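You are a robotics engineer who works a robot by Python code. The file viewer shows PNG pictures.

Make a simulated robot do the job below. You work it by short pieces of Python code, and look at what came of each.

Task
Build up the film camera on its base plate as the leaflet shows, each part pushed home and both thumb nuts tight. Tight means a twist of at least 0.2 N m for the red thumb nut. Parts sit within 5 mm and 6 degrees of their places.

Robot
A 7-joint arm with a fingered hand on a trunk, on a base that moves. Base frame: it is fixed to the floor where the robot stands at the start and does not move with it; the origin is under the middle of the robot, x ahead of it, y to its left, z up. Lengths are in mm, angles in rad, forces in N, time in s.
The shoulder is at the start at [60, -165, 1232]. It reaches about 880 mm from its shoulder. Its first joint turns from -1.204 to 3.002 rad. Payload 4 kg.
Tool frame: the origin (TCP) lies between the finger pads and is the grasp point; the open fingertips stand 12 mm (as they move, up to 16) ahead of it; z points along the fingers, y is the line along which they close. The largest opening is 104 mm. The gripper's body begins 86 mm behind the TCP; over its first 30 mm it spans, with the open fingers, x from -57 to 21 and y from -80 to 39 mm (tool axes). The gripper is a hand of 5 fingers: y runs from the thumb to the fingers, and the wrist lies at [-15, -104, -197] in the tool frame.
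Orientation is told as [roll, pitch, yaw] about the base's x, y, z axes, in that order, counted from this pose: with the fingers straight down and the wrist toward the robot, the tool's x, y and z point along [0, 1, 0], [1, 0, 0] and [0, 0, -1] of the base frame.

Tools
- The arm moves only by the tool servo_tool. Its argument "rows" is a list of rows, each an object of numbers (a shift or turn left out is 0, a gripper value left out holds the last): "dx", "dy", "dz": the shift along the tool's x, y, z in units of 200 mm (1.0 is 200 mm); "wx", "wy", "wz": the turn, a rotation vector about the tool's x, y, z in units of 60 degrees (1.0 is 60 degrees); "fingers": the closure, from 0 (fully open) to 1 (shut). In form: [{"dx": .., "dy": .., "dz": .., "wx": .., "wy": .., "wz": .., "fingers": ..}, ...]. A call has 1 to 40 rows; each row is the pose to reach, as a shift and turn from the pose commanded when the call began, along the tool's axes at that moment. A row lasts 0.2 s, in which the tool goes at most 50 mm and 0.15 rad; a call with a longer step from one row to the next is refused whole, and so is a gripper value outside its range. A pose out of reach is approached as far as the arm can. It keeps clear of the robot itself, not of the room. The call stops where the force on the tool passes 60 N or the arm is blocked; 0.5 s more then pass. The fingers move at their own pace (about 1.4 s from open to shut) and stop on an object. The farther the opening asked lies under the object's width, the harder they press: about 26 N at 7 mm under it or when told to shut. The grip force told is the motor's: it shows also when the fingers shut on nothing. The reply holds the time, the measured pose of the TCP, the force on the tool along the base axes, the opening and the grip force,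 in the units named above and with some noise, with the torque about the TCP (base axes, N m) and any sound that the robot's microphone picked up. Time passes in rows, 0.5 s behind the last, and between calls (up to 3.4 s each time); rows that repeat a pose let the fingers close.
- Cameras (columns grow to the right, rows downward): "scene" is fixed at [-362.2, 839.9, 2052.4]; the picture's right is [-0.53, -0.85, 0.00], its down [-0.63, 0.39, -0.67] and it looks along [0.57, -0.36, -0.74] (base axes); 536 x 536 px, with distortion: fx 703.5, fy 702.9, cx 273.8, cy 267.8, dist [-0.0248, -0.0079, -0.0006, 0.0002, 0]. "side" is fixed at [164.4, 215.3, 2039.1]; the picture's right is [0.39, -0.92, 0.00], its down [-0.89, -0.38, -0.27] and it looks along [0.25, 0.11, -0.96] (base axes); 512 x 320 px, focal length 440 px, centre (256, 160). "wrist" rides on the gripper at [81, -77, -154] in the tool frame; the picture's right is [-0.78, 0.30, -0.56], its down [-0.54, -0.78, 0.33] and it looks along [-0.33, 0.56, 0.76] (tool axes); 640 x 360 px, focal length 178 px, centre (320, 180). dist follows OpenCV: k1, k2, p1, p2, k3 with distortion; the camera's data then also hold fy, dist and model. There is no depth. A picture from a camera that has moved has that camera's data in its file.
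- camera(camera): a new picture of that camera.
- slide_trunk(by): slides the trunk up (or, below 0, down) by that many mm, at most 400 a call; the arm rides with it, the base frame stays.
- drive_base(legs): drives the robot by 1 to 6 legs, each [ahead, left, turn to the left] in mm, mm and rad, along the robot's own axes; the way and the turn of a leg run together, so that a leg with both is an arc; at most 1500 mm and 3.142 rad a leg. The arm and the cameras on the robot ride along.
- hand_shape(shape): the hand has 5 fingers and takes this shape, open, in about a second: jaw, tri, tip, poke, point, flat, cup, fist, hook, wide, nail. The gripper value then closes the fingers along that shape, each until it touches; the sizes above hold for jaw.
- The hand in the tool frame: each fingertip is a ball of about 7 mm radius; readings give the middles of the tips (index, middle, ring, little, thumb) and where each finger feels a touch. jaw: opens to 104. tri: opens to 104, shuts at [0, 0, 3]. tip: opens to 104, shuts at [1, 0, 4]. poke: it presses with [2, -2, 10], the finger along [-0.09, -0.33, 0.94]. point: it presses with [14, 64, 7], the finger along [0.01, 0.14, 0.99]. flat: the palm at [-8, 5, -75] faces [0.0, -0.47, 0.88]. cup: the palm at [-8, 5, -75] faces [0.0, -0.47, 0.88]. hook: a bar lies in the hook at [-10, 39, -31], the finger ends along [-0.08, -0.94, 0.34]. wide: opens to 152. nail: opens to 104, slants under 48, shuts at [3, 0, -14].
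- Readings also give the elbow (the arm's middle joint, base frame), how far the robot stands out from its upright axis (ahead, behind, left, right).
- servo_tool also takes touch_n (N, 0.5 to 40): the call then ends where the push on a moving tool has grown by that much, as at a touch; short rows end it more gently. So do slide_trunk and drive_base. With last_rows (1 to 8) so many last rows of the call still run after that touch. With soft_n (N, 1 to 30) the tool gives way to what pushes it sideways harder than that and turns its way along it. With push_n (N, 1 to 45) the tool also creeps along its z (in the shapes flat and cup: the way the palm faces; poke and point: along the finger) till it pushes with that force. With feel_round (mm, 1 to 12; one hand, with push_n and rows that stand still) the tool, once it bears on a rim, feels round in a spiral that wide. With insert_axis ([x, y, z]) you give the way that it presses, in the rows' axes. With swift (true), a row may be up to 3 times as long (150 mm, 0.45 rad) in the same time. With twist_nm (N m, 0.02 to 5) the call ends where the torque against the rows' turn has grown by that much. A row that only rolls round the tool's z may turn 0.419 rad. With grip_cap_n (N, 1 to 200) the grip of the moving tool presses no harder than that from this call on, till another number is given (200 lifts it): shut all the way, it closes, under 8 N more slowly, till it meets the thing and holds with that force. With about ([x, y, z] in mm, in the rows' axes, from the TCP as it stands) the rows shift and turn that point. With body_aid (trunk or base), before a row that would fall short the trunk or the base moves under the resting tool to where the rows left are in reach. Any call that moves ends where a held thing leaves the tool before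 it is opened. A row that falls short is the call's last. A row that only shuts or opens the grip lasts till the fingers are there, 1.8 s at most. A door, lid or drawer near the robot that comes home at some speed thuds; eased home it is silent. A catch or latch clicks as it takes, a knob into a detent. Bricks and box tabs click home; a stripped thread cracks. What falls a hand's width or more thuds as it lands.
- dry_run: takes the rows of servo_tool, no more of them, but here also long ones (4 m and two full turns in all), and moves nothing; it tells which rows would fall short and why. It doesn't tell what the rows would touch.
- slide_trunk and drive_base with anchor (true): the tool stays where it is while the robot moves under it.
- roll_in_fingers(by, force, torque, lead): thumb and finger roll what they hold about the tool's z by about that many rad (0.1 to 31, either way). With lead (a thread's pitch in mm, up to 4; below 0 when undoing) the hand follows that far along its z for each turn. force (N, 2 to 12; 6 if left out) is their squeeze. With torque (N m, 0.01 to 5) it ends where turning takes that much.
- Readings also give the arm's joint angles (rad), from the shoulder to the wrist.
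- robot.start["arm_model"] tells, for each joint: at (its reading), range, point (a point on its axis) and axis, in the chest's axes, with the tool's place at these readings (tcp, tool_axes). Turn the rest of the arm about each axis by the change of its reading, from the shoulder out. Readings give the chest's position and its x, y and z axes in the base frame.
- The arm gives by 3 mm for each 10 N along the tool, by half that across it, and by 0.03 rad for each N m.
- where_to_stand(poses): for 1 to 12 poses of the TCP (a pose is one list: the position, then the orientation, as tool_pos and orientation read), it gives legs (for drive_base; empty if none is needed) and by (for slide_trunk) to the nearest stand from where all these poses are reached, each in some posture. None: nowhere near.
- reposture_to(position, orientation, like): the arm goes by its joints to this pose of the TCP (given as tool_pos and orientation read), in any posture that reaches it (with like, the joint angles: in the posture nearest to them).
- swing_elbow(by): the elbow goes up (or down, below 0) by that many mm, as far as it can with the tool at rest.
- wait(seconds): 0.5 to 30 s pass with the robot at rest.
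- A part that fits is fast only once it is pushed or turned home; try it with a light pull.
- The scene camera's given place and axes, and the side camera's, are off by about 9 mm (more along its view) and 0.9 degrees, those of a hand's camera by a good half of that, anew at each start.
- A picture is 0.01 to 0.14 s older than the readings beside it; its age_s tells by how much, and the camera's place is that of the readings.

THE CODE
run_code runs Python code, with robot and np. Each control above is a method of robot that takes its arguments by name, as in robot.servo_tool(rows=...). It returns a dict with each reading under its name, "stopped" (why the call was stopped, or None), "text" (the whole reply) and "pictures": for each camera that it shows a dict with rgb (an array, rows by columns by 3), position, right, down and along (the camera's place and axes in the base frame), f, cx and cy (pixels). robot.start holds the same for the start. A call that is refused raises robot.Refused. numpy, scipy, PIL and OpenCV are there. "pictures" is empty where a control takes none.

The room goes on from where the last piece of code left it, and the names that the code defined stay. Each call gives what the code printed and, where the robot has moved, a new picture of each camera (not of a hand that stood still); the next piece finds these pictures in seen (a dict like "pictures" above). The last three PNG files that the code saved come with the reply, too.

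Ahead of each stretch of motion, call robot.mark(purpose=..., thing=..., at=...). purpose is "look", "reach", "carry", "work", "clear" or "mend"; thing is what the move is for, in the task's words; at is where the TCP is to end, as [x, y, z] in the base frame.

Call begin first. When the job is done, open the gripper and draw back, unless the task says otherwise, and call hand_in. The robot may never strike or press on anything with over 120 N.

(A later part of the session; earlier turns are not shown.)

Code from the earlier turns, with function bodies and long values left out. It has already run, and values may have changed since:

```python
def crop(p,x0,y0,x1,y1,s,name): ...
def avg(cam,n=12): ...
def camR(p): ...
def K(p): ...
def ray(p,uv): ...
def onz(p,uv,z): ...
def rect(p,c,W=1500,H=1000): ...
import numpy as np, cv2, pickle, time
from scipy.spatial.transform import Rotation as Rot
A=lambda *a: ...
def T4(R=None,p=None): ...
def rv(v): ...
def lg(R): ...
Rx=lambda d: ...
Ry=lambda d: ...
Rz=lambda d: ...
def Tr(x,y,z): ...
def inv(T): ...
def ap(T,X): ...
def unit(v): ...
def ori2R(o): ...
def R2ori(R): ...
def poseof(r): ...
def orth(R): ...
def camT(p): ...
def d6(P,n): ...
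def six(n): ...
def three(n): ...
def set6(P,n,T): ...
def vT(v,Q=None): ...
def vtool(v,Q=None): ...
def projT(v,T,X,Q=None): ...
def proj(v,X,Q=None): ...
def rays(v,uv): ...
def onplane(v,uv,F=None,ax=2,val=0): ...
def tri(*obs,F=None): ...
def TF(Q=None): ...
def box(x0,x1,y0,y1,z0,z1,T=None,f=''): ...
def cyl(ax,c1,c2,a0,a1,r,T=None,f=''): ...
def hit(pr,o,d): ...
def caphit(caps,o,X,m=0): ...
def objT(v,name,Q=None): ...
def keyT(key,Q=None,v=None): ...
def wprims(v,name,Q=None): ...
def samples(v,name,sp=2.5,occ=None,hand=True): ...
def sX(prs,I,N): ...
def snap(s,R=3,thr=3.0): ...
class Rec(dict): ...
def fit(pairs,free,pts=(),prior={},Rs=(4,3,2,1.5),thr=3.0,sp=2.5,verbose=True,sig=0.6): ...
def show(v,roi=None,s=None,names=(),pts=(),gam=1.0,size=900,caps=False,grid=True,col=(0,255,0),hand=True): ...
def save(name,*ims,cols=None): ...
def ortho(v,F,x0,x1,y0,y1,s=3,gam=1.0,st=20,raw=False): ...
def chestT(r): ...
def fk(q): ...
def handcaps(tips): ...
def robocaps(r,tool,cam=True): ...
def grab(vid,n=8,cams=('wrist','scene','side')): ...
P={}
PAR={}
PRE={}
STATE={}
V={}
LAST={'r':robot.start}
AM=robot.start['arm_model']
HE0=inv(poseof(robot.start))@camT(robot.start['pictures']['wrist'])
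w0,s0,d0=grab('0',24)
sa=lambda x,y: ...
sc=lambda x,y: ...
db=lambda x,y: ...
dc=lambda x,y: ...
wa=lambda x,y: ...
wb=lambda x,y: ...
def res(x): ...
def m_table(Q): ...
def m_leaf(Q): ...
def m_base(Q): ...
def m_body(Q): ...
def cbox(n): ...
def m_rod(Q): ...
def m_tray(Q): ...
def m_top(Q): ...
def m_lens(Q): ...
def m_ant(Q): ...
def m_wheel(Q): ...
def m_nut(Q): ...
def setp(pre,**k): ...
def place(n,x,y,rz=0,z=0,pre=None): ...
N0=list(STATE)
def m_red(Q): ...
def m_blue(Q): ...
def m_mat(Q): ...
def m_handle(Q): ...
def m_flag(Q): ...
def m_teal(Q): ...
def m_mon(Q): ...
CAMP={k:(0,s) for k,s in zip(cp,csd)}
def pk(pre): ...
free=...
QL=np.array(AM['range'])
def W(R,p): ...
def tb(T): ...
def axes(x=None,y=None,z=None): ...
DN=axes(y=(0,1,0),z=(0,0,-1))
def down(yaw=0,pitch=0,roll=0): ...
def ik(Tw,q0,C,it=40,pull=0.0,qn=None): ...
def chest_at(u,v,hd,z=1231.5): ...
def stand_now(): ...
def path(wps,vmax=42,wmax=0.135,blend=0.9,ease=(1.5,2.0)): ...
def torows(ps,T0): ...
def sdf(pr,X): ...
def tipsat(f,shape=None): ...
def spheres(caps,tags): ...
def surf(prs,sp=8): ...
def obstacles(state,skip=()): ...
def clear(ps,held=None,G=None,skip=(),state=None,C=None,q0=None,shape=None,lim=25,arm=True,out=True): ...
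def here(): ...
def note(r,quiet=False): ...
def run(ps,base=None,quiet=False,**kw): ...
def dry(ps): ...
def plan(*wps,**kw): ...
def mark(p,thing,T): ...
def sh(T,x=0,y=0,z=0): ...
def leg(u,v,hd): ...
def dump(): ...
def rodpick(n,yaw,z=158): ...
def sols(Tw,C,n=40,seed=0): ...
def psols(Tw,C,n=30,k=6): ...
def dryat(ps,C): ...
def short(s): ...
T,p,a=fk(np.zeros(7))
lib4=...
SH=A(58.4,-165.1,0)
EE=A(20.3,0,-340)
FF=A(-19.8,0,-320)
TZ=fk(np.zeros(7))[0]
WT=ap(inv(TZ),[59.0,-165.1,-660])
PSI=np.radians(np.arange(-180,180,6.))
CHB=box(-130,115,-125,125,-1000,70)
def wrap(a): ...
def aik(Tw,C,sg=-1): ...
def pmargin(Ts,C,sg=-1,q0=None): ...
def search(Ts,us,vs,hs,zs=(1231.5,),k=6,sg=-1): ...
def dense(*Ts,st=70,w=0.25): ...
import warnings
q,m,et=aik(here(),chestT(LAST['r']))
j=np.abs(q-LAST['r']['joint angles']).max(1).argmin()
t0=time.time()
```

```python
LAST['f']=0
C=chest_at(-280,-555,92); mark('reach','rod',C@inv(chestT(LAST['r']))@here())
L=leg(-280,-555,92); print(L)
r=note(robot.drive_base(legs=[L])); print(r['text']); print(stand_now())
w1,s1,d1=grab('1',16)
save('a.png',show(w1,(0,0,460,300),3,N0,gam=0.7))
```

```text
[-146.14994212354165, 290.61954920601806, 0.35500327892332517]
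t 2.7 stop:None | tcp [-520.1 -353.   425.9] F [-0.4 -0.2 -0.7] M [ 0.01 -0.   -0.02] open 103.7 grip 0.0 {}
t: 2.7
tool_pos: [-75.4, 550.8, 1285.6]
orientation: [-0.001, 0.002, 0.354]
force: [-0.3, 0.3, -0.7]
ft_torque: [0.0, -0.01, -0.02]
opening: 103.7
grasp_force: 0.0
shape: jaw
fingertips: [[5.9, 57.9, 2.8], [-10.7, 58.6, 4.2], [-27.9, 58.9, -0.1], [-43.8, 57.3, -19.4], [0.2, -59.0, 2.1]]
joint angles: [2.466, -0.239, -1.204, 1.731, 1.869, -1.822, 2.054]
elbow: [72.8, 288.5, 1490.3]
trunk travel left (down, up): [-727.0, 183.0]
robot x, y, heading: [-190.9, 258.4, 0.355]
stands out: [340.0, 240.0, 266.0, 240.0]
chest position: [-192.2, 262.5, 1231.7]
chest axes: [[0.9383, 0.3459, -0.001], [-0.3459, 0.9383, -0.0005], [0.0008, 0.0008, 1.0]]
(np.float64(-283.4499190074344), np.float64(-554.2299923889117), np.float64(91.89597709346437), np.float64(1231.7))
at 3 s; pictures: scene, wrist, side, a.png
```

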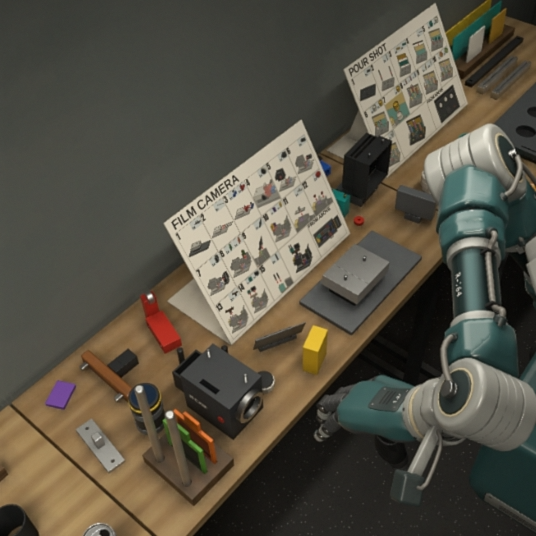

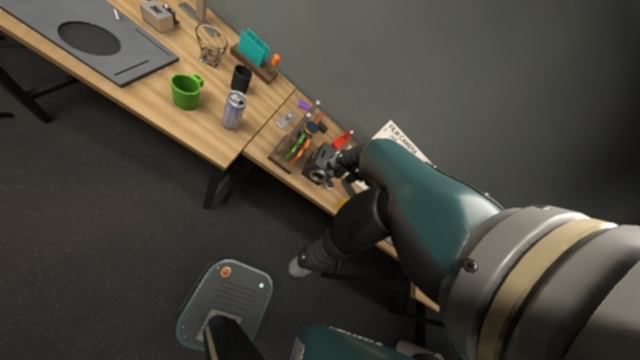

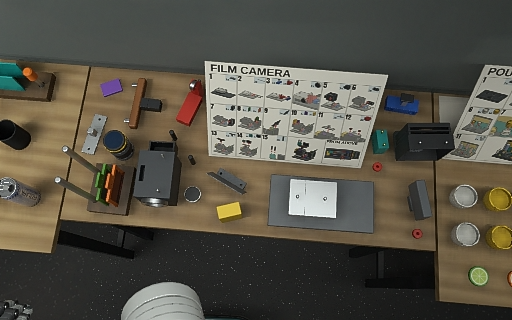

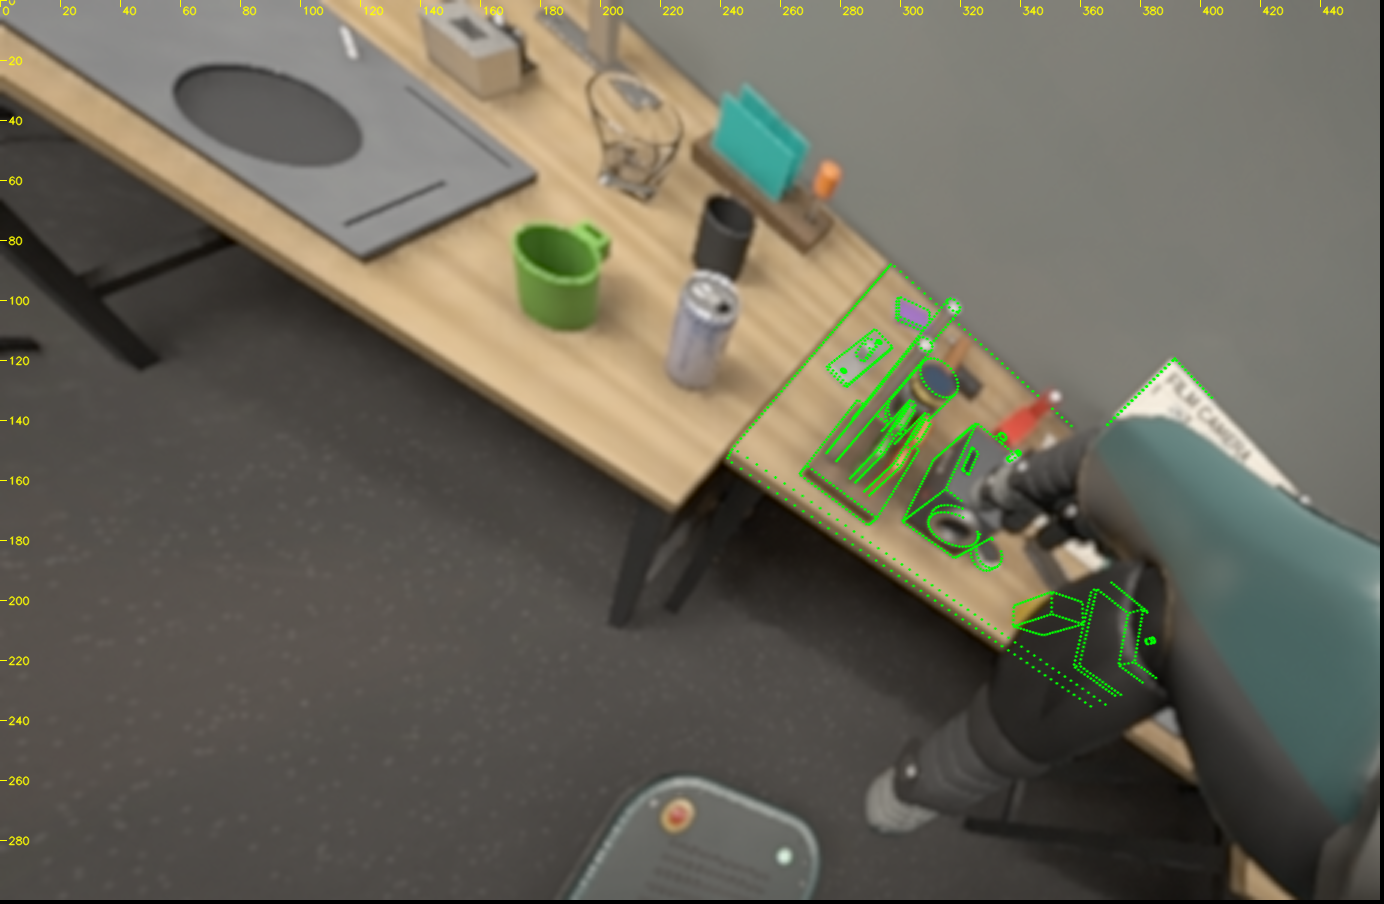

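```python
for nm,a,b in [('screw',sc(875,708),(304,257)),('tip',sc(912,765),(298,267)),('mid',sc(887,590),(333,239)),('base',sc(850,490),(362,213))]:
    print(nm,tri((s0,a),(w0,b),F=w0['tool']))
save('a.png',show(s1,(300,340,536,520),5,caps=False,gam=0.7,pts=[ap(s1['tool'],t) for t in LAST['r']['fingertips']]+[vT(w1)[:3,3]]))
save('b.png',show(w1,(280,125,480,290),5,gam=0.6,pts=[ap(w1['tool'],t) for t in LAST['r']['fingertips']]))
```

```text
screw (array([  8.22, -48.46, -15.35]), array([ 0.9, -0.2, -0.3, -0.3]))
tip (array([ -0.92, -54.25,   5.94]), array([-0.3,  0.1,  0.1,  0.1]))
mid (array([ -3.01, -30.33, -34.05]), array([-1.6,  0.8,  0.8,  0.6]))
base (array([-40.66,  18.56, -17.07]), array([ 0.7, -0.9, -0.8, -0.1]))
at 3 s; pictures: a.png, b.png
```

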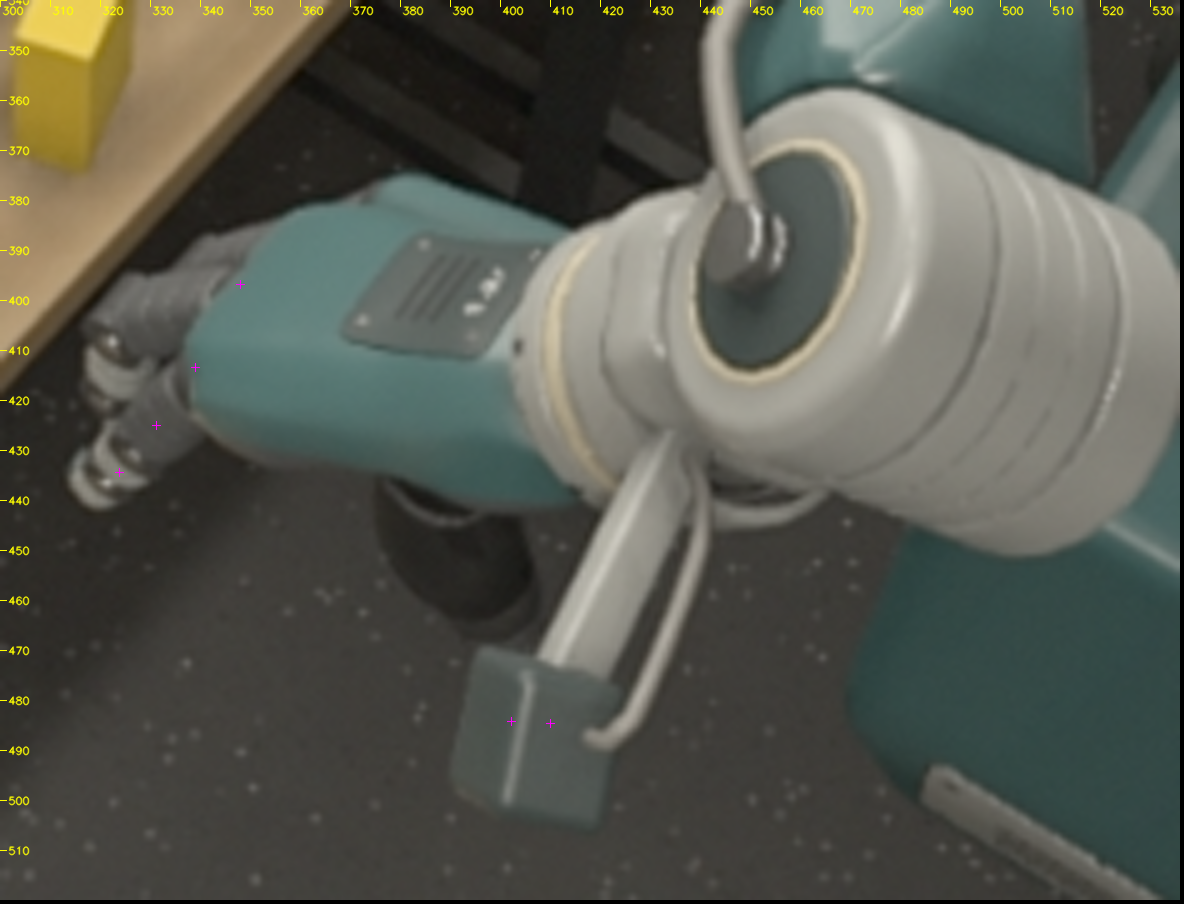

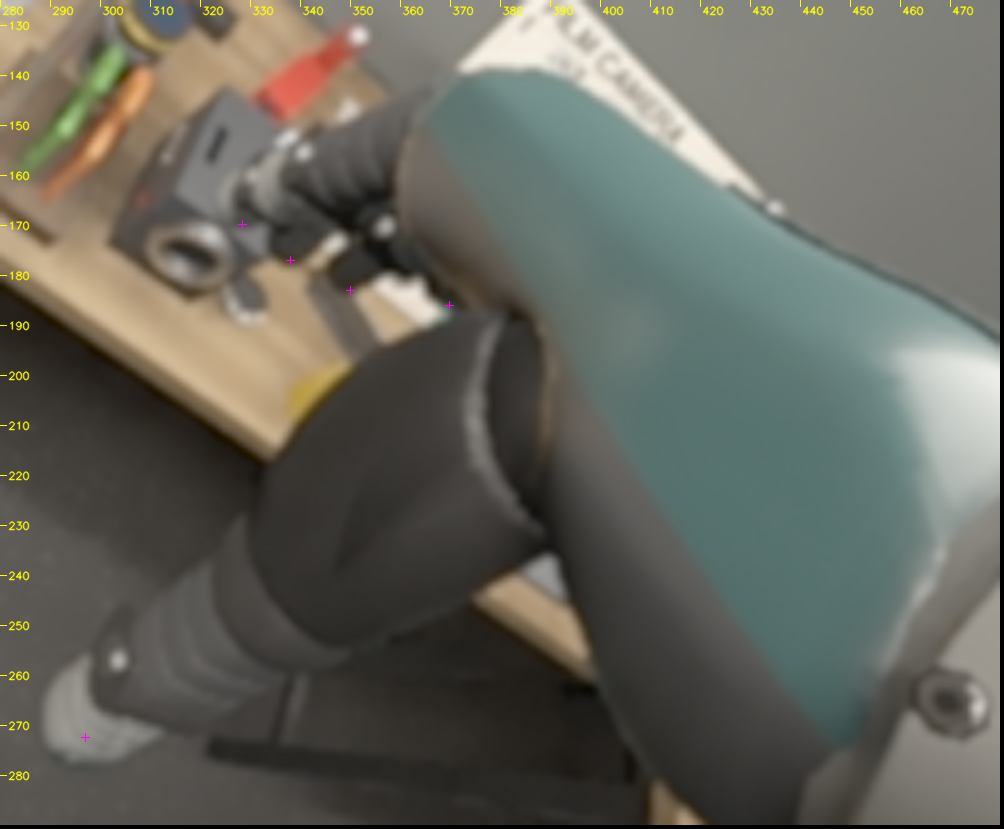

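```python
Tp=rodpick('rod2',15); Tg=Tp@Tr(0,0,-80)
ps=plan((Tg,0.5)); clear(ps); print(pmargin([T for T,f in ps],chestT(LAST['r']),q0=np.array(LAST['r']['joint angles'])))
d=dry(ps)
if not d.get('would fall short'):
    mark('reach','rod',Tp); r=run(ps); print(r['joint angles'],ap(inv(TF()),r['elbow']),r['fingertips']); print((inv(Tg)@here())[:3,3],np.degrees(lg(inv(Tg)@here())))
    w2,s2,d2=grab('2',16)
    save('a.png',show(w2,(0,0,640,360),2,N0,gam=0.7))
```

```text
clear(19):  | ik err 0.008, margins [0.32 0.   0.32 0.4  0.91 0.21 1.02], qend [ 1.58 -0.08 -2.24  1.96 -0.47 -1.32  0.65]
0.01267462017864901
dry: None
t 8.4 stop:None | tcp [-549.3 -118.   159.7] F [ 0.4  1.1 -0.2] M [ 0.   -0.02 -0.01] open 52.0 grip 0.0 {"joints allow a turn about the tool's z of": [2.443, -2.094]}
[1.812, -0.293, -2.419, 1.969, -0.319, -1.447, 0.937] [-243.38 -176.56  435.24] [[6.3, 33.5, 4.0], [-11.3, 33.9, 4.9], [-27.2, 34.8, 0.5], [-42.3, 36.1, -12.2], [0.3, -33.6, 3.4]]
[-1.75 -0.8   0.17] [ 0.24 -0.03 -0.06]
at 8 s; pictures: scene, wrist, side, a.png
```

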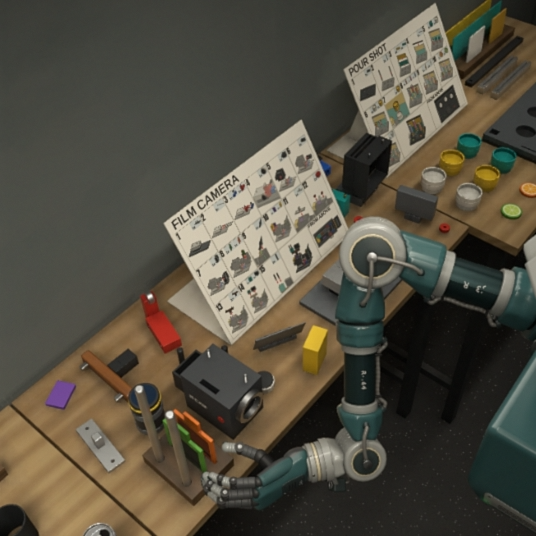

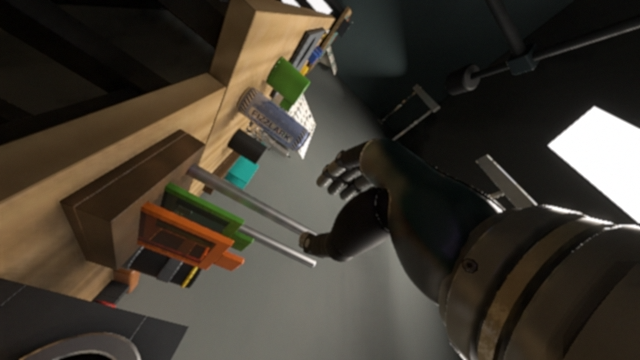

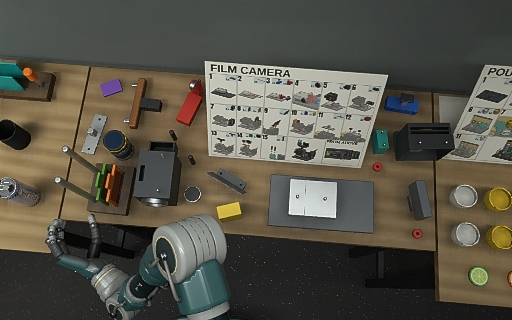

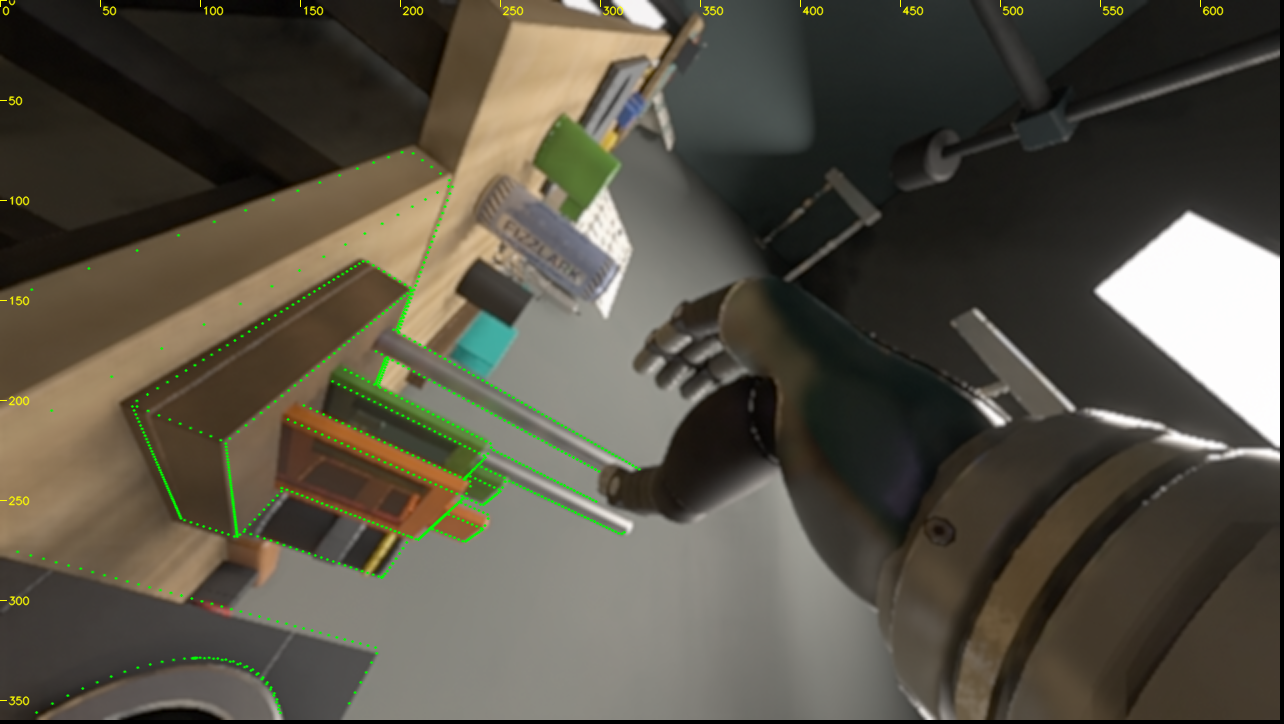

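```python
from scipy.ndimage import binary_dilation
def polymask(*polys):
    m=np.zeros((360,640),np.uint8)
    for p in polys: cv2.fillPoly(m,[np.array(p,np.int32)],1)
    return m>0
WM=polymask([(357,165),(361,146),(372,135),(392,136),(430,162),(500,200),(560,203),(640,222),(640,360),(445,360),(436,304),(405,278),(388,240),(360,255),(338,263),(328,250),(328,222),(345,198),(368,186)])
for v in (w0,w1,w2): v['mask']=WM
P['ta.y0']=-94; P['ta.x0']=-666
g2=['leaf','base','body','yel','pur','rack','rod1','rod2','top','ant1','ant2','wheel','nut1','green','orange','table']
freeA=free+['green0.x','green0.y','green0.z','orange0.x','orange0.y','orange0.z','green0.rz','orange0.rz','green0.ry','orange0.ry','f.t','f.w','f.tw','f.th','table0.rz']+pk('ta')+['rod10.rx','rod10.ry','rod20.rx','rod20.ry']
fit([(v,g2) for v in(w0,w1,w2,s1,d1)],freeA,prior=CAMP,Rs=(6,4,3,2,1.5,1.5),verbose=('scene','side','wrist','tab','rod','rk','f.','green','orange','ta.','c.l','c.w','c.h','lf'))
print(np.mean([T[:3,3] for T in LAST['he']],0))
F=w2['tool']@T4(np.array([[0,1,0],[0,0,1],[1,0,0.]]).T)
im=ortho(d2,F,-160,80,-240,40,3,0.6,20)
save('a.png',show(w2,(0,60,460,360),3,g2,gam=0.7,pts=[ap(w2['tool'],t) for t in LAST['r']['fingertips']]))
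save('b.png',im,ortho(s2,F,-160,80,-240,40,3,0.6,20))
```

```text
n 8399 med|e| 0.19 scene.x=4.40(1.67) scene.y=2.04(1.49) scene.z=5.11(0.95) scene.rx=0.33(0.06) scene.ry=-1.04(0.06) scene.rz=0.93(0.05) side.x=-2.29(1.50) side.y=-1.36(1.78) side.z=3.46(1.05) side.rx=0.27(0.09) side.ry=0.21(0.07) side.rz=0.17(0.04) wrist.x=0.33(1.08) wrist.y=3.16(0.77) wrist.z=1.20(0.56) wrist.rx=-0.01(0.06) wrist.ry=-0.05(0.04) wrist.rz=-0.20(0.05) tab.z=860.37(1.03) rod10.x=-564.95(0.84) rod10.y=27.12(0.90) rod20.x=-567.02(0.84) rod20.y=-43.22(0.88) lf.w=422.71(0.52) lf.h=301.95(0.50) rod10.z=253.07(0.70) rod20.z=253.87(0.86) rod.r=7.48(0.05) c.l=60.10(0.15) c.w=44.93(0.08) c.h=108.87(0.28) rk.l=104.22(0.21) rk.w=130.10(0.34) rk.h=27.01(0.10) green0.x=-531.29(0.78) green0.y=-8.87(0.90) green0.z=104.52(0.28) orange0.x=-506.21(0.76) orange0.y=-9.85(0.90) orange0.z=104.60(0.28) green0.rz=-1.42(0.18) orange0.rz=-2.11(0.12) green0.ry=-0.01(0.17) orange0.ry=-0.25(0.11) f.t=5.88(0.09) f.w=93.88(0.33) f.tw=35.03(0.45) f.th=23.98(0.20) table0.rz=-0.31(0.08) ta.x0=-662.61(0.96) ta.x1=339.63(1.07) ta.y0=-101.73(1.05) ta.y1=352.62(1.53) rod10.rx=0.07(0.14) rod10.ry=0.20(0.10) rod20.rx=0.12(0.13) rod20.ry=0.17(0.10)
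[  80.06  -77.95 -154.03]
at 8 s; pictures: a.png, b.png
```

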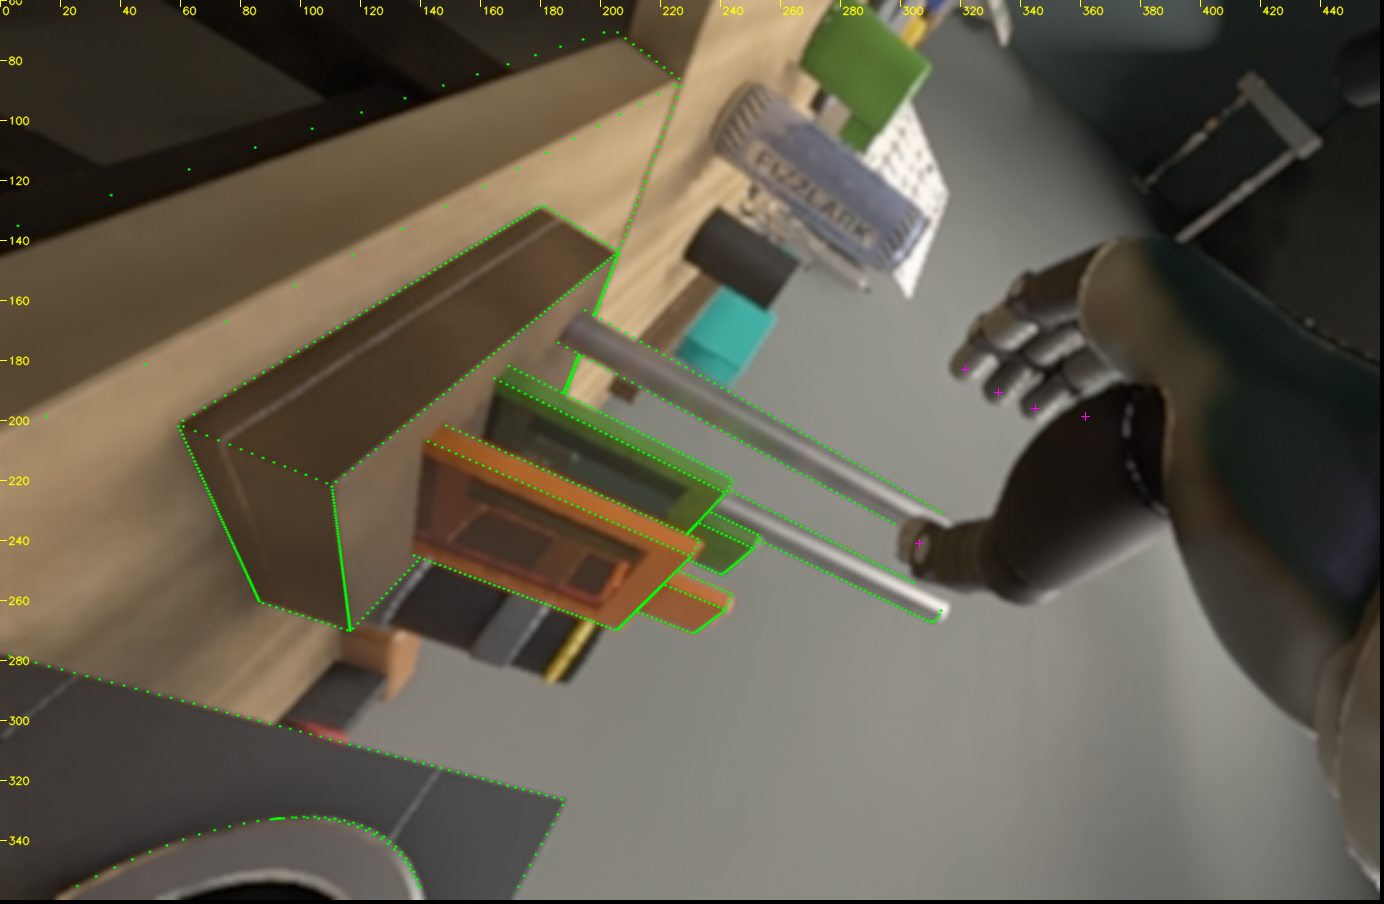

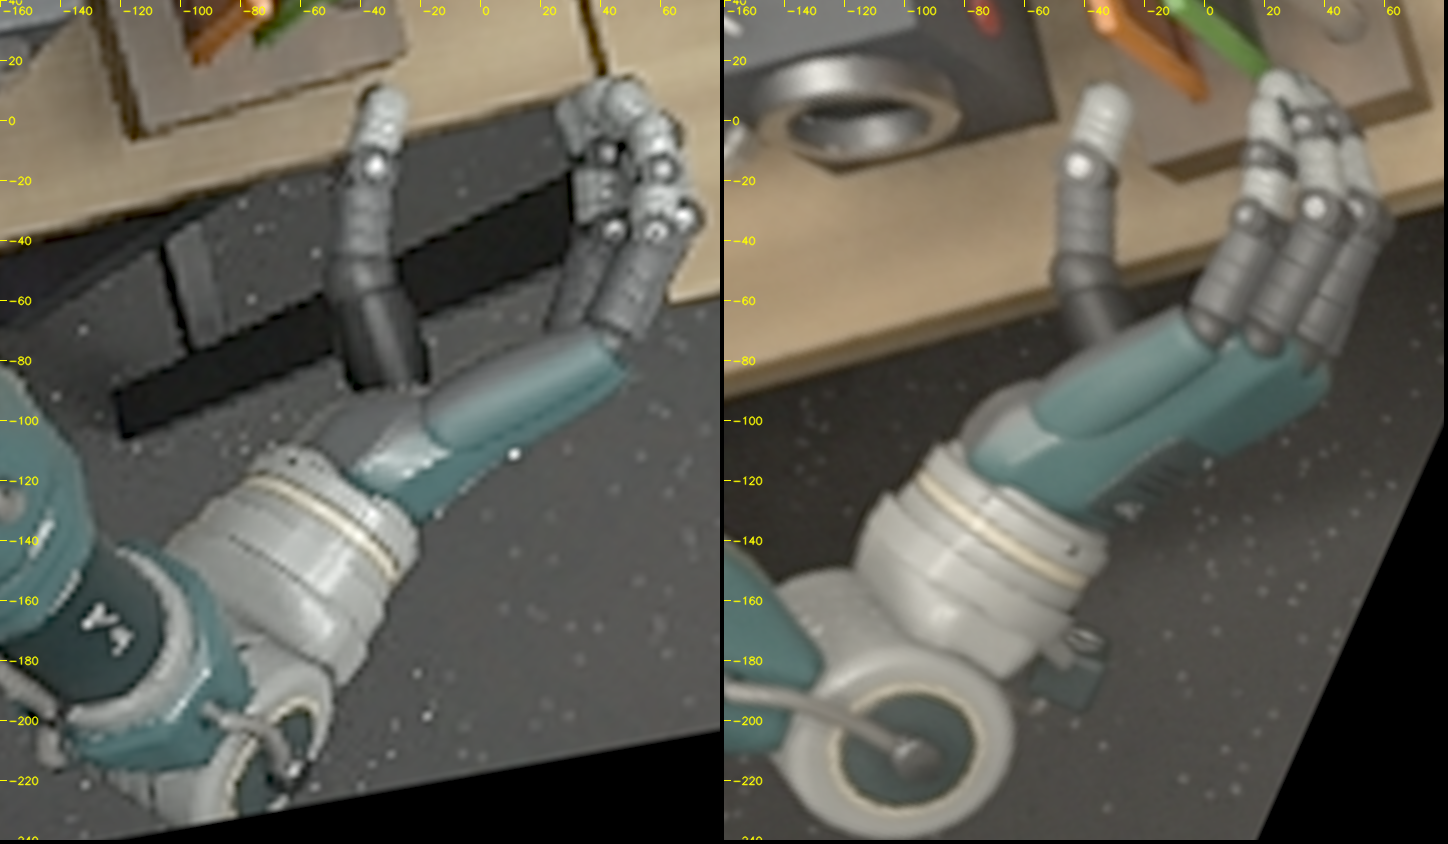

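```python
lib5=r'''
def handcaps(tips):
    tips=np.array(tips,float); c=[(A(-15,-104,-200),A(-15,-66,-147),46,42),(A(2,-45,-120),A(8,20,-86),20,13),(A(-33,-45,-120),A(-44,16,-86),20,13),(A(-15,-45,-120),A(-18,24,-88),24,13)]
    for t,k in zip(tips[:4],[A(11,26,-76),A(-10,28,-76),A(-29,26,-77),A(-46,24,-80)]):
        d=t-k; L=np.linalg.norm(d); n=unit(np.cross(d,[1,0,0])); m=k+d*0.6+n*(11+max(0,12-t[1]*0.5)*0.4)
        c+=[(k,m,10,9.5),(m,t,9.5,7.5)]
    t=tips[4]; k=A(0,-26,-88); d=t-k; n=-unit(np.cross(d,[1,0,0])); m=k+d*0.42+n*10
    c+=[(k,m,16,12),(m,t,11,7.5)]
    return c
CAMCAPS=[(A(81,-77,-154),A(82,-78,-155),25,25),(A(81,-80,-158),A(20,-95,-180),14,14)]
_grab=grab
def grab(vid,n=10,**k):
    out=_grab(vid,n,**k)
    for v in out:
        if v['cam']=='wrist': v['mask']=WM2
    return out
def attach(name,key=None,v=None):
    "the part now rides on the tool, where it is"
    key=key or name+'H'; T=objT(STATE,name); PAR[key]='tool'; PRE.pop(key,None); set6(P,key,inv(here())@T); STATE[name]=key
def detach(name,key,T=None,par='tab'):
    T=here()@d6(P,STATE[name]) if T is None else T; PAR[key]=par; B=TF() if par=='tab' else objT(STATE,par[1:]); set6(P,key,inv(B)@T); STATE[name]=key
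def still(f,n=1): return [(here(),f)]*n
def grip(f,n=1,**kw):
    r=robot.servo_tool(rows=[{'fingers':float(f)}]*n,**kw); LAST['f']=f; return note(r)
def err(T):
    D=inv(T)@here(); print('err tool axes',D[:3,3],np.degrees(lg(D)))
'''
WM2=polymask([(357,165),(361,146),(372,135),(392,136),(430,162),(500,200),(560,203),(640,222),(640,360),(445,360),(436,304),(405,278),(388,240),(360,245),(340,235),(345,198),(368,186)])
open('lib5.py','w').write(lib5); exec(lib5)
for v in V.values(): v['caps']=robocaps(v['r'],v['tool'],v['cam']!='wrist')
for n in ('rod1','rod2'): P[n+'0.rx']=P[n+'0.ry']=0; P[n+'0.z']=254
Tp=rodpick('rod2',15,153)@Tr(0,0,-1.5)
ps=plan((Tp,0.62),vmax=25); b=clear(ps,lim=30)
mark('reach','rod',Tp); r=run(ps); err(Tp)
w3,s3,d3=grab('3',12)
save('a.png',show(w3,(100,100,420,360),3,['rod1','rod2','green','orange','rack'],gam=0.7,pts=[ap(w3['tool'],t) for t in LAST['r']['fingertips']]))
```

```text
clear(5): rod2 12(idx@4), green 19(thumb@4) | ik err 0.000, margins [1.36 0.31 0.32 0.57 2.35 0.7  2.26], qend [ 1.58 -0.06 -2.22  1.74 -0.51 -1.09  0.74]
t 9.9 stop:None | tcp [-567.8  -45.3  150.9] F [0.2 0.3 0.7] M [ 0.01 -0.    0.  ] open 38.9 grip 0.2 {"joints allow a turn about the tool's z of": [2.269, -2.269]}
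err tool axes [ 2.13  1.29 -0.3 ] [-0.11  0.05 -0.02]
at 10 s; pictures: scene, wrist, side, a.png
```

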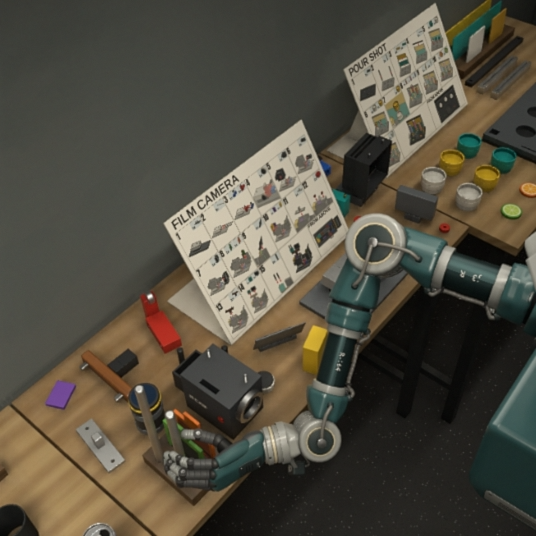

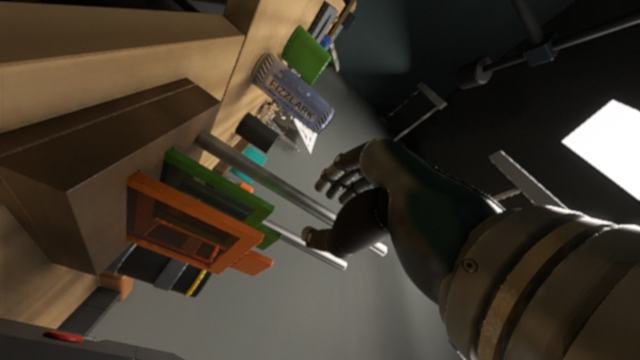

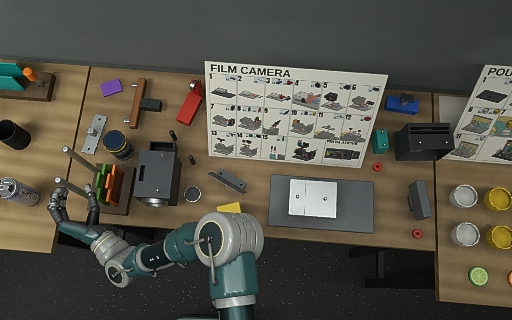

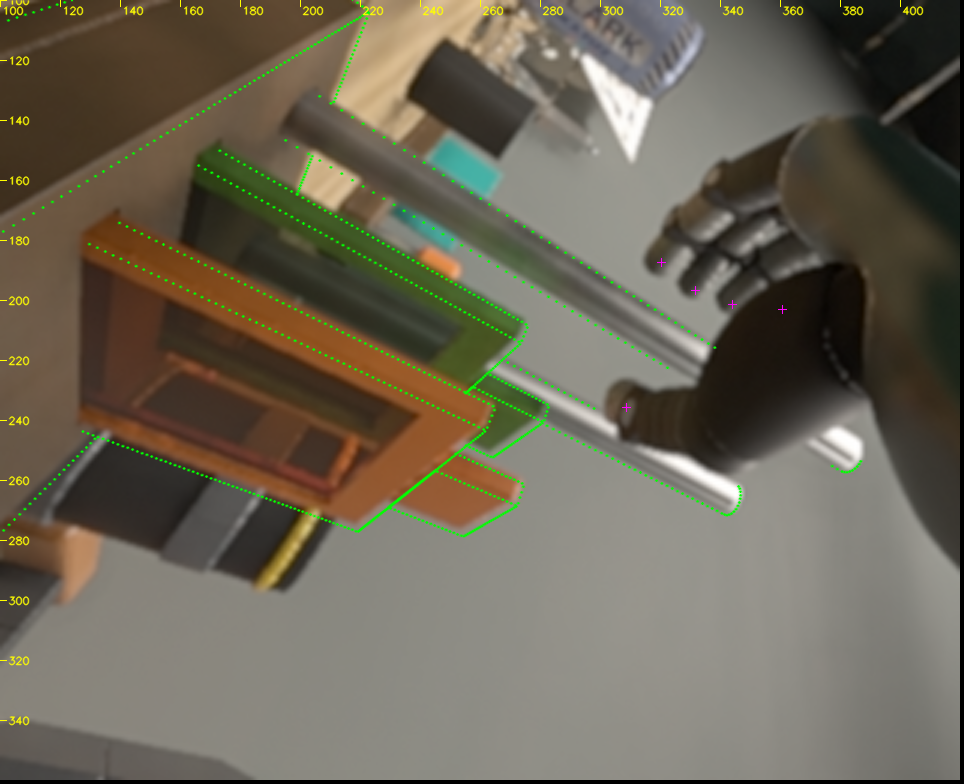

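```python
print('cmd',tb(Tp)[:3,3],'reading',tb(poseof(LAST['r']))[:3,3],'cam',tb(w3['tool'])[:3,3],'fk',tb(chestT(LAST['r'])@fk(LAST['r']['joint angles'])[0])[:3,3])
print('2: cmd',tb(Tg)[:3,3],'reading',tb(poseof(w2['r']))[:3,3],'cam',tb(w2['tool'])[:3,3],'fk',tb(chestT(w2['r'])@fk(w2['r']['joint angles'])[0])[:3,3])
print('seen',tb(camT(seen['wrist'])@inv(HE0))[:3,3])
for i in range(3): print(tb(camT(robot.camera(camera='wrist')['pictures']['wrist'])@inv(HE0))[:3,3])
print([T[:3,3] for T in LAST['he']],[np.degrees(lg(inv(HE0)@T)) for T in LAST['he']])
```

```text
cmd [-566.63  -44.67  153.  ] reading [-567.6   -47.06  152.43] cam [-567.8   -45.29  150.87] fk [-568.11  -46.97  153.02]
2: cmd [-550.02 -118.4   156.99] reading [-550.72 -119.13  157.23] cam [-549.29 -118.02  158.74] fk [-549.05 -119.3   158.08]
seen [-567.8   -45.29  150.87]
[-567.8   -45.29  150.87]
[-567.8   -45.29  150.87]
[-567.8   -45.29  150.87]
[array([  80.38,  -77.16, -154.43]), array([  79.73,  -78.74, -153.62]), array([  82.48,  -77.31, -152.76])] [array([-0.16, -0.15,  0.06]), array([-0.14,  0.07, -0.06]), array([-0.11, -0.02,  0.04])]
at 10 s; pictures: none, as the robot has not moved
```

```python
Tm=T4(orth(np.array(AM['tool_axes']).T),AM['tcp']); print(ap(inv(Tm),AM['point'][5]),np.array(AM['axis'][6])@Tm[:3,:3],np.array(AM['axis'][5])@Tm[:3,:3])
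lib6=r'''
def fkn(q,k=np.zeros(7)):
    q=np.array(q)+k; R=rv([0,-q[0],0])@rv([-q[1],0,0])@rv([0,0,-q[2]]); p=A(60,-165,0)+R@A(20,0,-340); R=R@rv([0,-q[3],0]); p=p+R@A(-20,0,-320)
    R=R@rv([0,0,-q[4]])@rv([0,-q[5],0])@rv([0,0,-q[6]])@RTN
    return T4(R,p-R@WTN)
def meanT(Ts,w=None):
    Ts=np.array(Ts); w=np.ones(len(Ts)) if w is None else np.array(w); w=w/w.sum(); return T4(orth((Ts[:,:3,:3]*w[:,None,None]).sum(0)),w@Ts[:,:3,3])
def fused(i):
    a=RD[i]; F=fkn(a['q']); Ts=[];w=[]
    for b in RD:
        if b['stand']!=a['stand']: continue
        D=inv(fkn(b['q']))@F; ww=1/(1+(np.linalg.norm(np.array(a['q'])-b['q'])/1.5)**2)/(1+(np.linalg.norm(np.array(a['F'])-b['F'])/FSC)**2)
        dz=Tr(0,0,a['trunk']-b['trunk'])
        for M in (b['T'],b['cam']@inv(HE0)): Ts.append(dz@M@inv(fkn(b['q']))@F); w.append(ww)
    T=meanT(Ts,w)
    # orientation is averaged first, so that its noise does not swing the position
    Rc=T[:3,:3]@F[:3,:3].T; ps=[]
    for b in RD:
        if b['stand']==a['stand']:
            for M in (b['T'],b['cam']@inv(HE0)): ps.append(M[:3,3]+Rc@(F[:3,3]-fkn(b['q'])[:3,3])+A(0,0,a['trunk']-b['trunk']))
    T[:3,3]=np.array(w)@np.array(ps)/sum(w); return T
def addrd(r,pw,moved=False):
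    if moved: LAST['stand']=LAST.get('stand',0)+1
    RD.append(dict(stand=LAST.get('stand',0),q=r['joint angles'],T=poseof(r),cam=camT(pw),F=r['force'],trunk=-r['trunk travel left (down, up)'][0],C=chestT(r),t=r['t'])); r['ri']=len(RD)-1
KNOWN=('stopped','text','t','tool_pos','orientation','force','ft_torque','opening','grasp_force','shape','fingertips','joint angles','elbow','trunk travel left (down, up)','robot x, y, heading','stands out','chest position','chest axes','pictures','ri',"joints allow a turn about the tool's z of")
def note(r,quiet=False,moved=False):
    LAST['r']=r; pw=r['pictures'].get('wrist') if r.get('pictures') else None
    if pw is None: pw=robot.camera(camera='wrist')['pictures']['wrist']
    addrd(r,pw,moved); LAST['T']=fused(r['ri'])
    if not quiet:
        T=tb(LAST['T']); ft=TF()[:3,:3].T
        print('t %.1f stop:%s | tcp %s F %s M %s open %.1f grip %.1f'%(r['t'],r['stopped'],np.round(T[:3,3],1),np.round(ft@r['force'],1),ft@r['ft_torque'],r['opening'],r['grasp_force']),{k:a for k,a in r.items() if k not in KNOWN} or '')
    return r
def drive(u,v,hd,**k):
    r=note(robot.drive_base(legs=[leg(u,v,hd)],**k),moved=True); print('stand',np.round(stand_now(),1)); return r
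def refuse():
    for v in V.values():
        if 'ri' in v['r']: v['tool']=fused(v['r']['ri'])
def grab(vid,n=10,cams=('wrist','scene','side')):
    T=LAST['T']; out=_grab(vid,n,cams); LAST['T']=T
    for v in out:
        v['tool']=T; v['caps']=robocaps(LAST['r'],T,v['cam']!='wrist')
        if v['cam']=='wrist': v['mask']=WM2
    return out
def tprior(vs,sp=0.45,sr=0.06): return {k:(0,sp if i<3 else sr) for v in vs for i,k in enumerate(six('t'+v['id']))}
'''
open('lib6.py','w').write(lib6); exec(lib6)
WTN=ap(inv(Tm),AM['point'][5]); z7=unit(np.array(AM['axis'][6])@Tm[:3,:3]); ang=np.arctan2(z7[1],z7[2]); print(np.degrees(ang))
RTN=np.array([[0,np.cos(ang),-np.sin(ang)],[1,0,0],[0,-np.sin(ang),-np.cos(ang)]]); FSC=1e9
RD=[]; LAST['stand']=0
HE0=T4(meanT([HE0]+LAST['he'])[:3,:3],[80.9,-77.3,-154.0])
for i,v in enumerate((w0,w1,w2,w3)):
    r=v['r']; T=v['T']; addrd(r,dict(right=T[:3,0],down=T[:3,1],along=T[:3,2],position=T[:3,3]),moved=(i==1))
    for u in V.values():
        if u['id']==v['id']: u['r']['ri']=i
LAST['r']['ri']=3; refuse(); LAST['T']=fused(3)
for b in RD: 
    F=fkn(b['q']); print([(M@inv(F))[:3,3] for M in (b['T'],b['cam']@inv(HE0))],b['C'][:3,3],np.degrees(lg(b['T']@inv(F))),b['trunk'], (b['C']@F)[:3,3]-b['T'][:3,3])
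print([tb(fused(i))[:3,3] for i in (2,3)])
tp_=tprior((w0,w1,w2,w3))
fit([(v,g2) for v in(w0,w1,w2,w3,s1,d1)],[k for k in freeA if not k.startswith(('rod10.r','rod20.r'))]+list(tp_),prior={**CAMP,**tp_},Rs=(4,3,2,1.5,1.5),verbose=('scene','side','wrist','tab','rod','t1','t2','t3','c.l','c.w','c.h','lf'))
print((inv(vtool(w3))@objT(STATE,'rod2')))
```

```text
[ -15.02 -104.45 -197.25] [-0.   0.6  0.8] [ 0.46  0.71 -0.53]
37.003966983281806
[array([   1.3 ,   -0.15, 1231.73]), array([   1.53,   -0.55, 1232.12])] [   2.3    0.1 1231.5] [-0.13  0.05 -0.03] 727.0 [0.88 0.26 0.18]
[array([-192.24,  261.26, 1232.06]), array([-192.52,  261.08, 1232.11])] [-192.2  262.5 1231.7] [-0.16 -0.03 20.25] 727.0 [ 0.22  1.11 -0.05]
[array([-191.58,  261.72, 1230.74]), array([-191.03,  260.38, 1231.18])] [-191.6  261.2 1230. ] [-0.05  0.28 20.38] 727.0 [ 1.49 -1.15  0.43]
[array([-191.25,  261.01, 1237.6 ]), array([-190.05,  261.54, 1236.06])] [-191.4  262.7 1236.9] [-0.02  0.24 20.35] 727.0 [1.03 1.04 0.1 ]
[array([-549.99, -118.6 ,  160.53]), array([-567.8 ,  -46.87,  148.8 ])]
n 9365 med|e| 0.19 scene.x=1.86(1.78) scene.y=2.14(1.65) scene.z=6.10(1.49) scene.rx=0.26(0.06) scene.ry=-0.93(0.06) scene.rz=0.96(0.05) side.x=-2.28(1.57) side.y=-0.83(1.61) side.z=5.61(1.71) side.rx=0.23(0.07) side.ry=0.16(0.07) side.rz=0.27(0.06) wrist.x=0.08(1.37) wrist.y=3.51(0.92) wrist.z=1.63(0.92) wrist.rx=-0.01(0.06) wrist.ry=-0.10(0.05) wrist.rz=-0.13(0.05) tab.z=859.47(1.30) rod10.x=-565.85(1.09) rod10.y=26.96(1.05) rod20.x=-568.02(1.09) rod20.y=-43.15(1.01) lf.w=422.28(0.65) lf.h=301.54(0.56) rod10.z=255.95(0.56) rod20.z=255.64(0.64) rod.r=7.41(0.04) c.l=60.02(0.16) c.w=44.95(0.09) c.h=108.53(0.25) table0.rz=-0.42(0.08) t1.x=-0.01(0.39) t1.y=-0.04(0.42) t1.z=-0.35(0.42) t1.rx=-0.03(0.05) t1.ry=-0.02(0.05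) t1.rz=0.03(0.05) t2.x=2.72(0.31) t2.y=0.42(0.32) t2.z=-0.06(0.32) t2.rx=-0.04(0.05) t2.ry=0.05(0.05) t2.rz=0.02(0.04) t3.x=-2.67(0.32) t3.y=-0.40(0.32) t3.z=0.20(0.34) t3.rx=-0.00(0.05) t3.ry=-0.02(0.05) t3.rz=-0.02(0.04)
[[  -1.      0.     -0.   -103.28]
 [  -0.     -0.26    0.97   -0.63]
 [  -0.      0.97    0.26    3.45]
 [   0.      0.      0.      1.  ]]
at 10 s; pictures: none, as the robot has not moved
```

```python
lib7=r'''
def fused(i):
    a=RD[i]; F=fkn(a['q']); Rs=[];w=[];wz=[];B=[]
    for j,b in enumerate(RD):
        if b['stand']!=a['stand']: continue
        dq=np.linalg.norm(np.array(a['q'])-b['q']); df=np.linalg.norm(np.array(a['F'])-b['F']); Fb=fkn(b['q']); ww=1/(1+(dq/0.8)**2)/(1+(df/15)**2)
        for M in (b['T'],b['cam']@inv(HE0),b['C']@Fb):
            Rs.append(M@inv(Fb)); w.append(ww); wz.append(1/(1+(dq/0.06)**2+0.15*(i-j)**2)**2/(1+(df/15)**2)); B.append((M[:3,3],Fb[:3,3]))
    Rc=meanT(Rs,w)[:3,:3]; ps=np.array([m+Rc@(F[:3,3]-f) for m,f in B]); p=np.array(w)@ps/sum(w); p[2]=np.array(wz)@ps[:,2]/sum(wz)
    return T4(Rc@F[:3,:3],p)
'''
open('lib7.py','w').write(lib7); exec(lib7)
refuse(); LAST['T']=fused(3); print([tb(fused(i))[:3,3] for i in (2,3)])
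for k in tp_: P[k]=0
freeA=[k for k in freeA if not k.startswith(('rod10.r','rod20.r'))]
fit([(v,g2) for v in(w0,w1,w2,w3,s1,d1)],freeA+list(tp_),prior={**CAMP,**tp_},Rs=(3,2,1.5,1.5),verbose=('scene','side','wrist','tab','rod','t2','t3','c.l','c.w','c.h','lf'))
G=inv(vtool(w3))@objT(STATE,'rod2'); print(G[:3,3])
```

```text
[array([-549.92, -118.35,  158.77]), array([-567.76,  -46.52,  152.84])]
n 9355 med|e| 0.19 scene.x=2.05(1.78) scene.y=2.19(1.65) scene.z=6.82(1.48) scene.rx=0.27(0.06) scene.ry=-0.94(0.06) scene.rz=0.96(0.05) side.x=-2.30(1.58) side.y=-0.88(1.61) side.z=6.02(1.71) side.rx=0.23(0.07) side.ry=0.16(0.07) side.rz=0.27(0.06) wrist.x=0.21(1.37) wrist.y=3.57(0.92) wrist.z=1.56(0.92) wrist.rx=-0.02(0.06) wrist.ry=-0.07(0.05) wrist.rz=-0.15(0.05) tab.z=860.08(1.30) rod10.x=-565.59(1.09) rod10.y=26.91(1.05) rod20.x=-567.75(1.08) rod20.y=-43.16(1.01) lf.w=421.90(0.65) lf.h=301.25(0.56) rod10.z=255.86(0.56) rod20.z=255.46(0.62) rod.r=7.41(0.04) c.l=59.99(0.16) c.w=44.92(0.09) c.h=108.36(0.25) table0.rz=-0.42(0.08) t2.x=-0.04(0.31) t2.y=0.48(0.32) t2.z=0.08(0.32) t2.rx=-0.03(0.05) t2.ry=0.01(0.05) t2.rz=-0.00(0.04) t3.x=0.09(0.32) t3.y=-0.44(0.32) t3.z=0.05(0.34) t3.rx=-0.01(0.05) t3.ry=0.01(0.05) t3.rz=-0.01(0.04)
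[-103.31   -0.69    3.17]
at 10 s; pictures: none, as the robot has not moved
```

```python
Tn=here()@Tr(0,-0.6,1.8)
r=run([(Tn,0.72),(Tn,1.0),(Tn,1.0)]); print(r['fingertips'])
w4,s4,d4=grab('4',12)
save('a.png',show(w4,(170,110,400,290),4,['rod2'],gam=0.7,pts=[ap(w4['tool'],t) for t in LAST['r']['fingertips']]))
```

```text
t 11.8 stop:None | tcp [-567.2  -43.5  156.6] F [0.8 2.2 0.9] M [ 0.23 -0.14  0.03] open 7.0 grip 26.0 {'mean force': [0.4, -0.33, -0.14], 'touch': [[7.9, 6.8, -2.1], [-11.8, 4.1, -1.6], [-27.1, 6.1, -2.4], [-43.1, 5.2, -9.9], [0.6, -7.4, -3.4]]}
[[6.9, 7.7, 2.9], [-12.1, 7.8, 3.1], [-27.5, 10.5, -0.1], [-43.0, 9.2, -12.1], [0.7, -10.0, 2.0]]
at 12 s; pictures: scene, wrist, side, a.png
```

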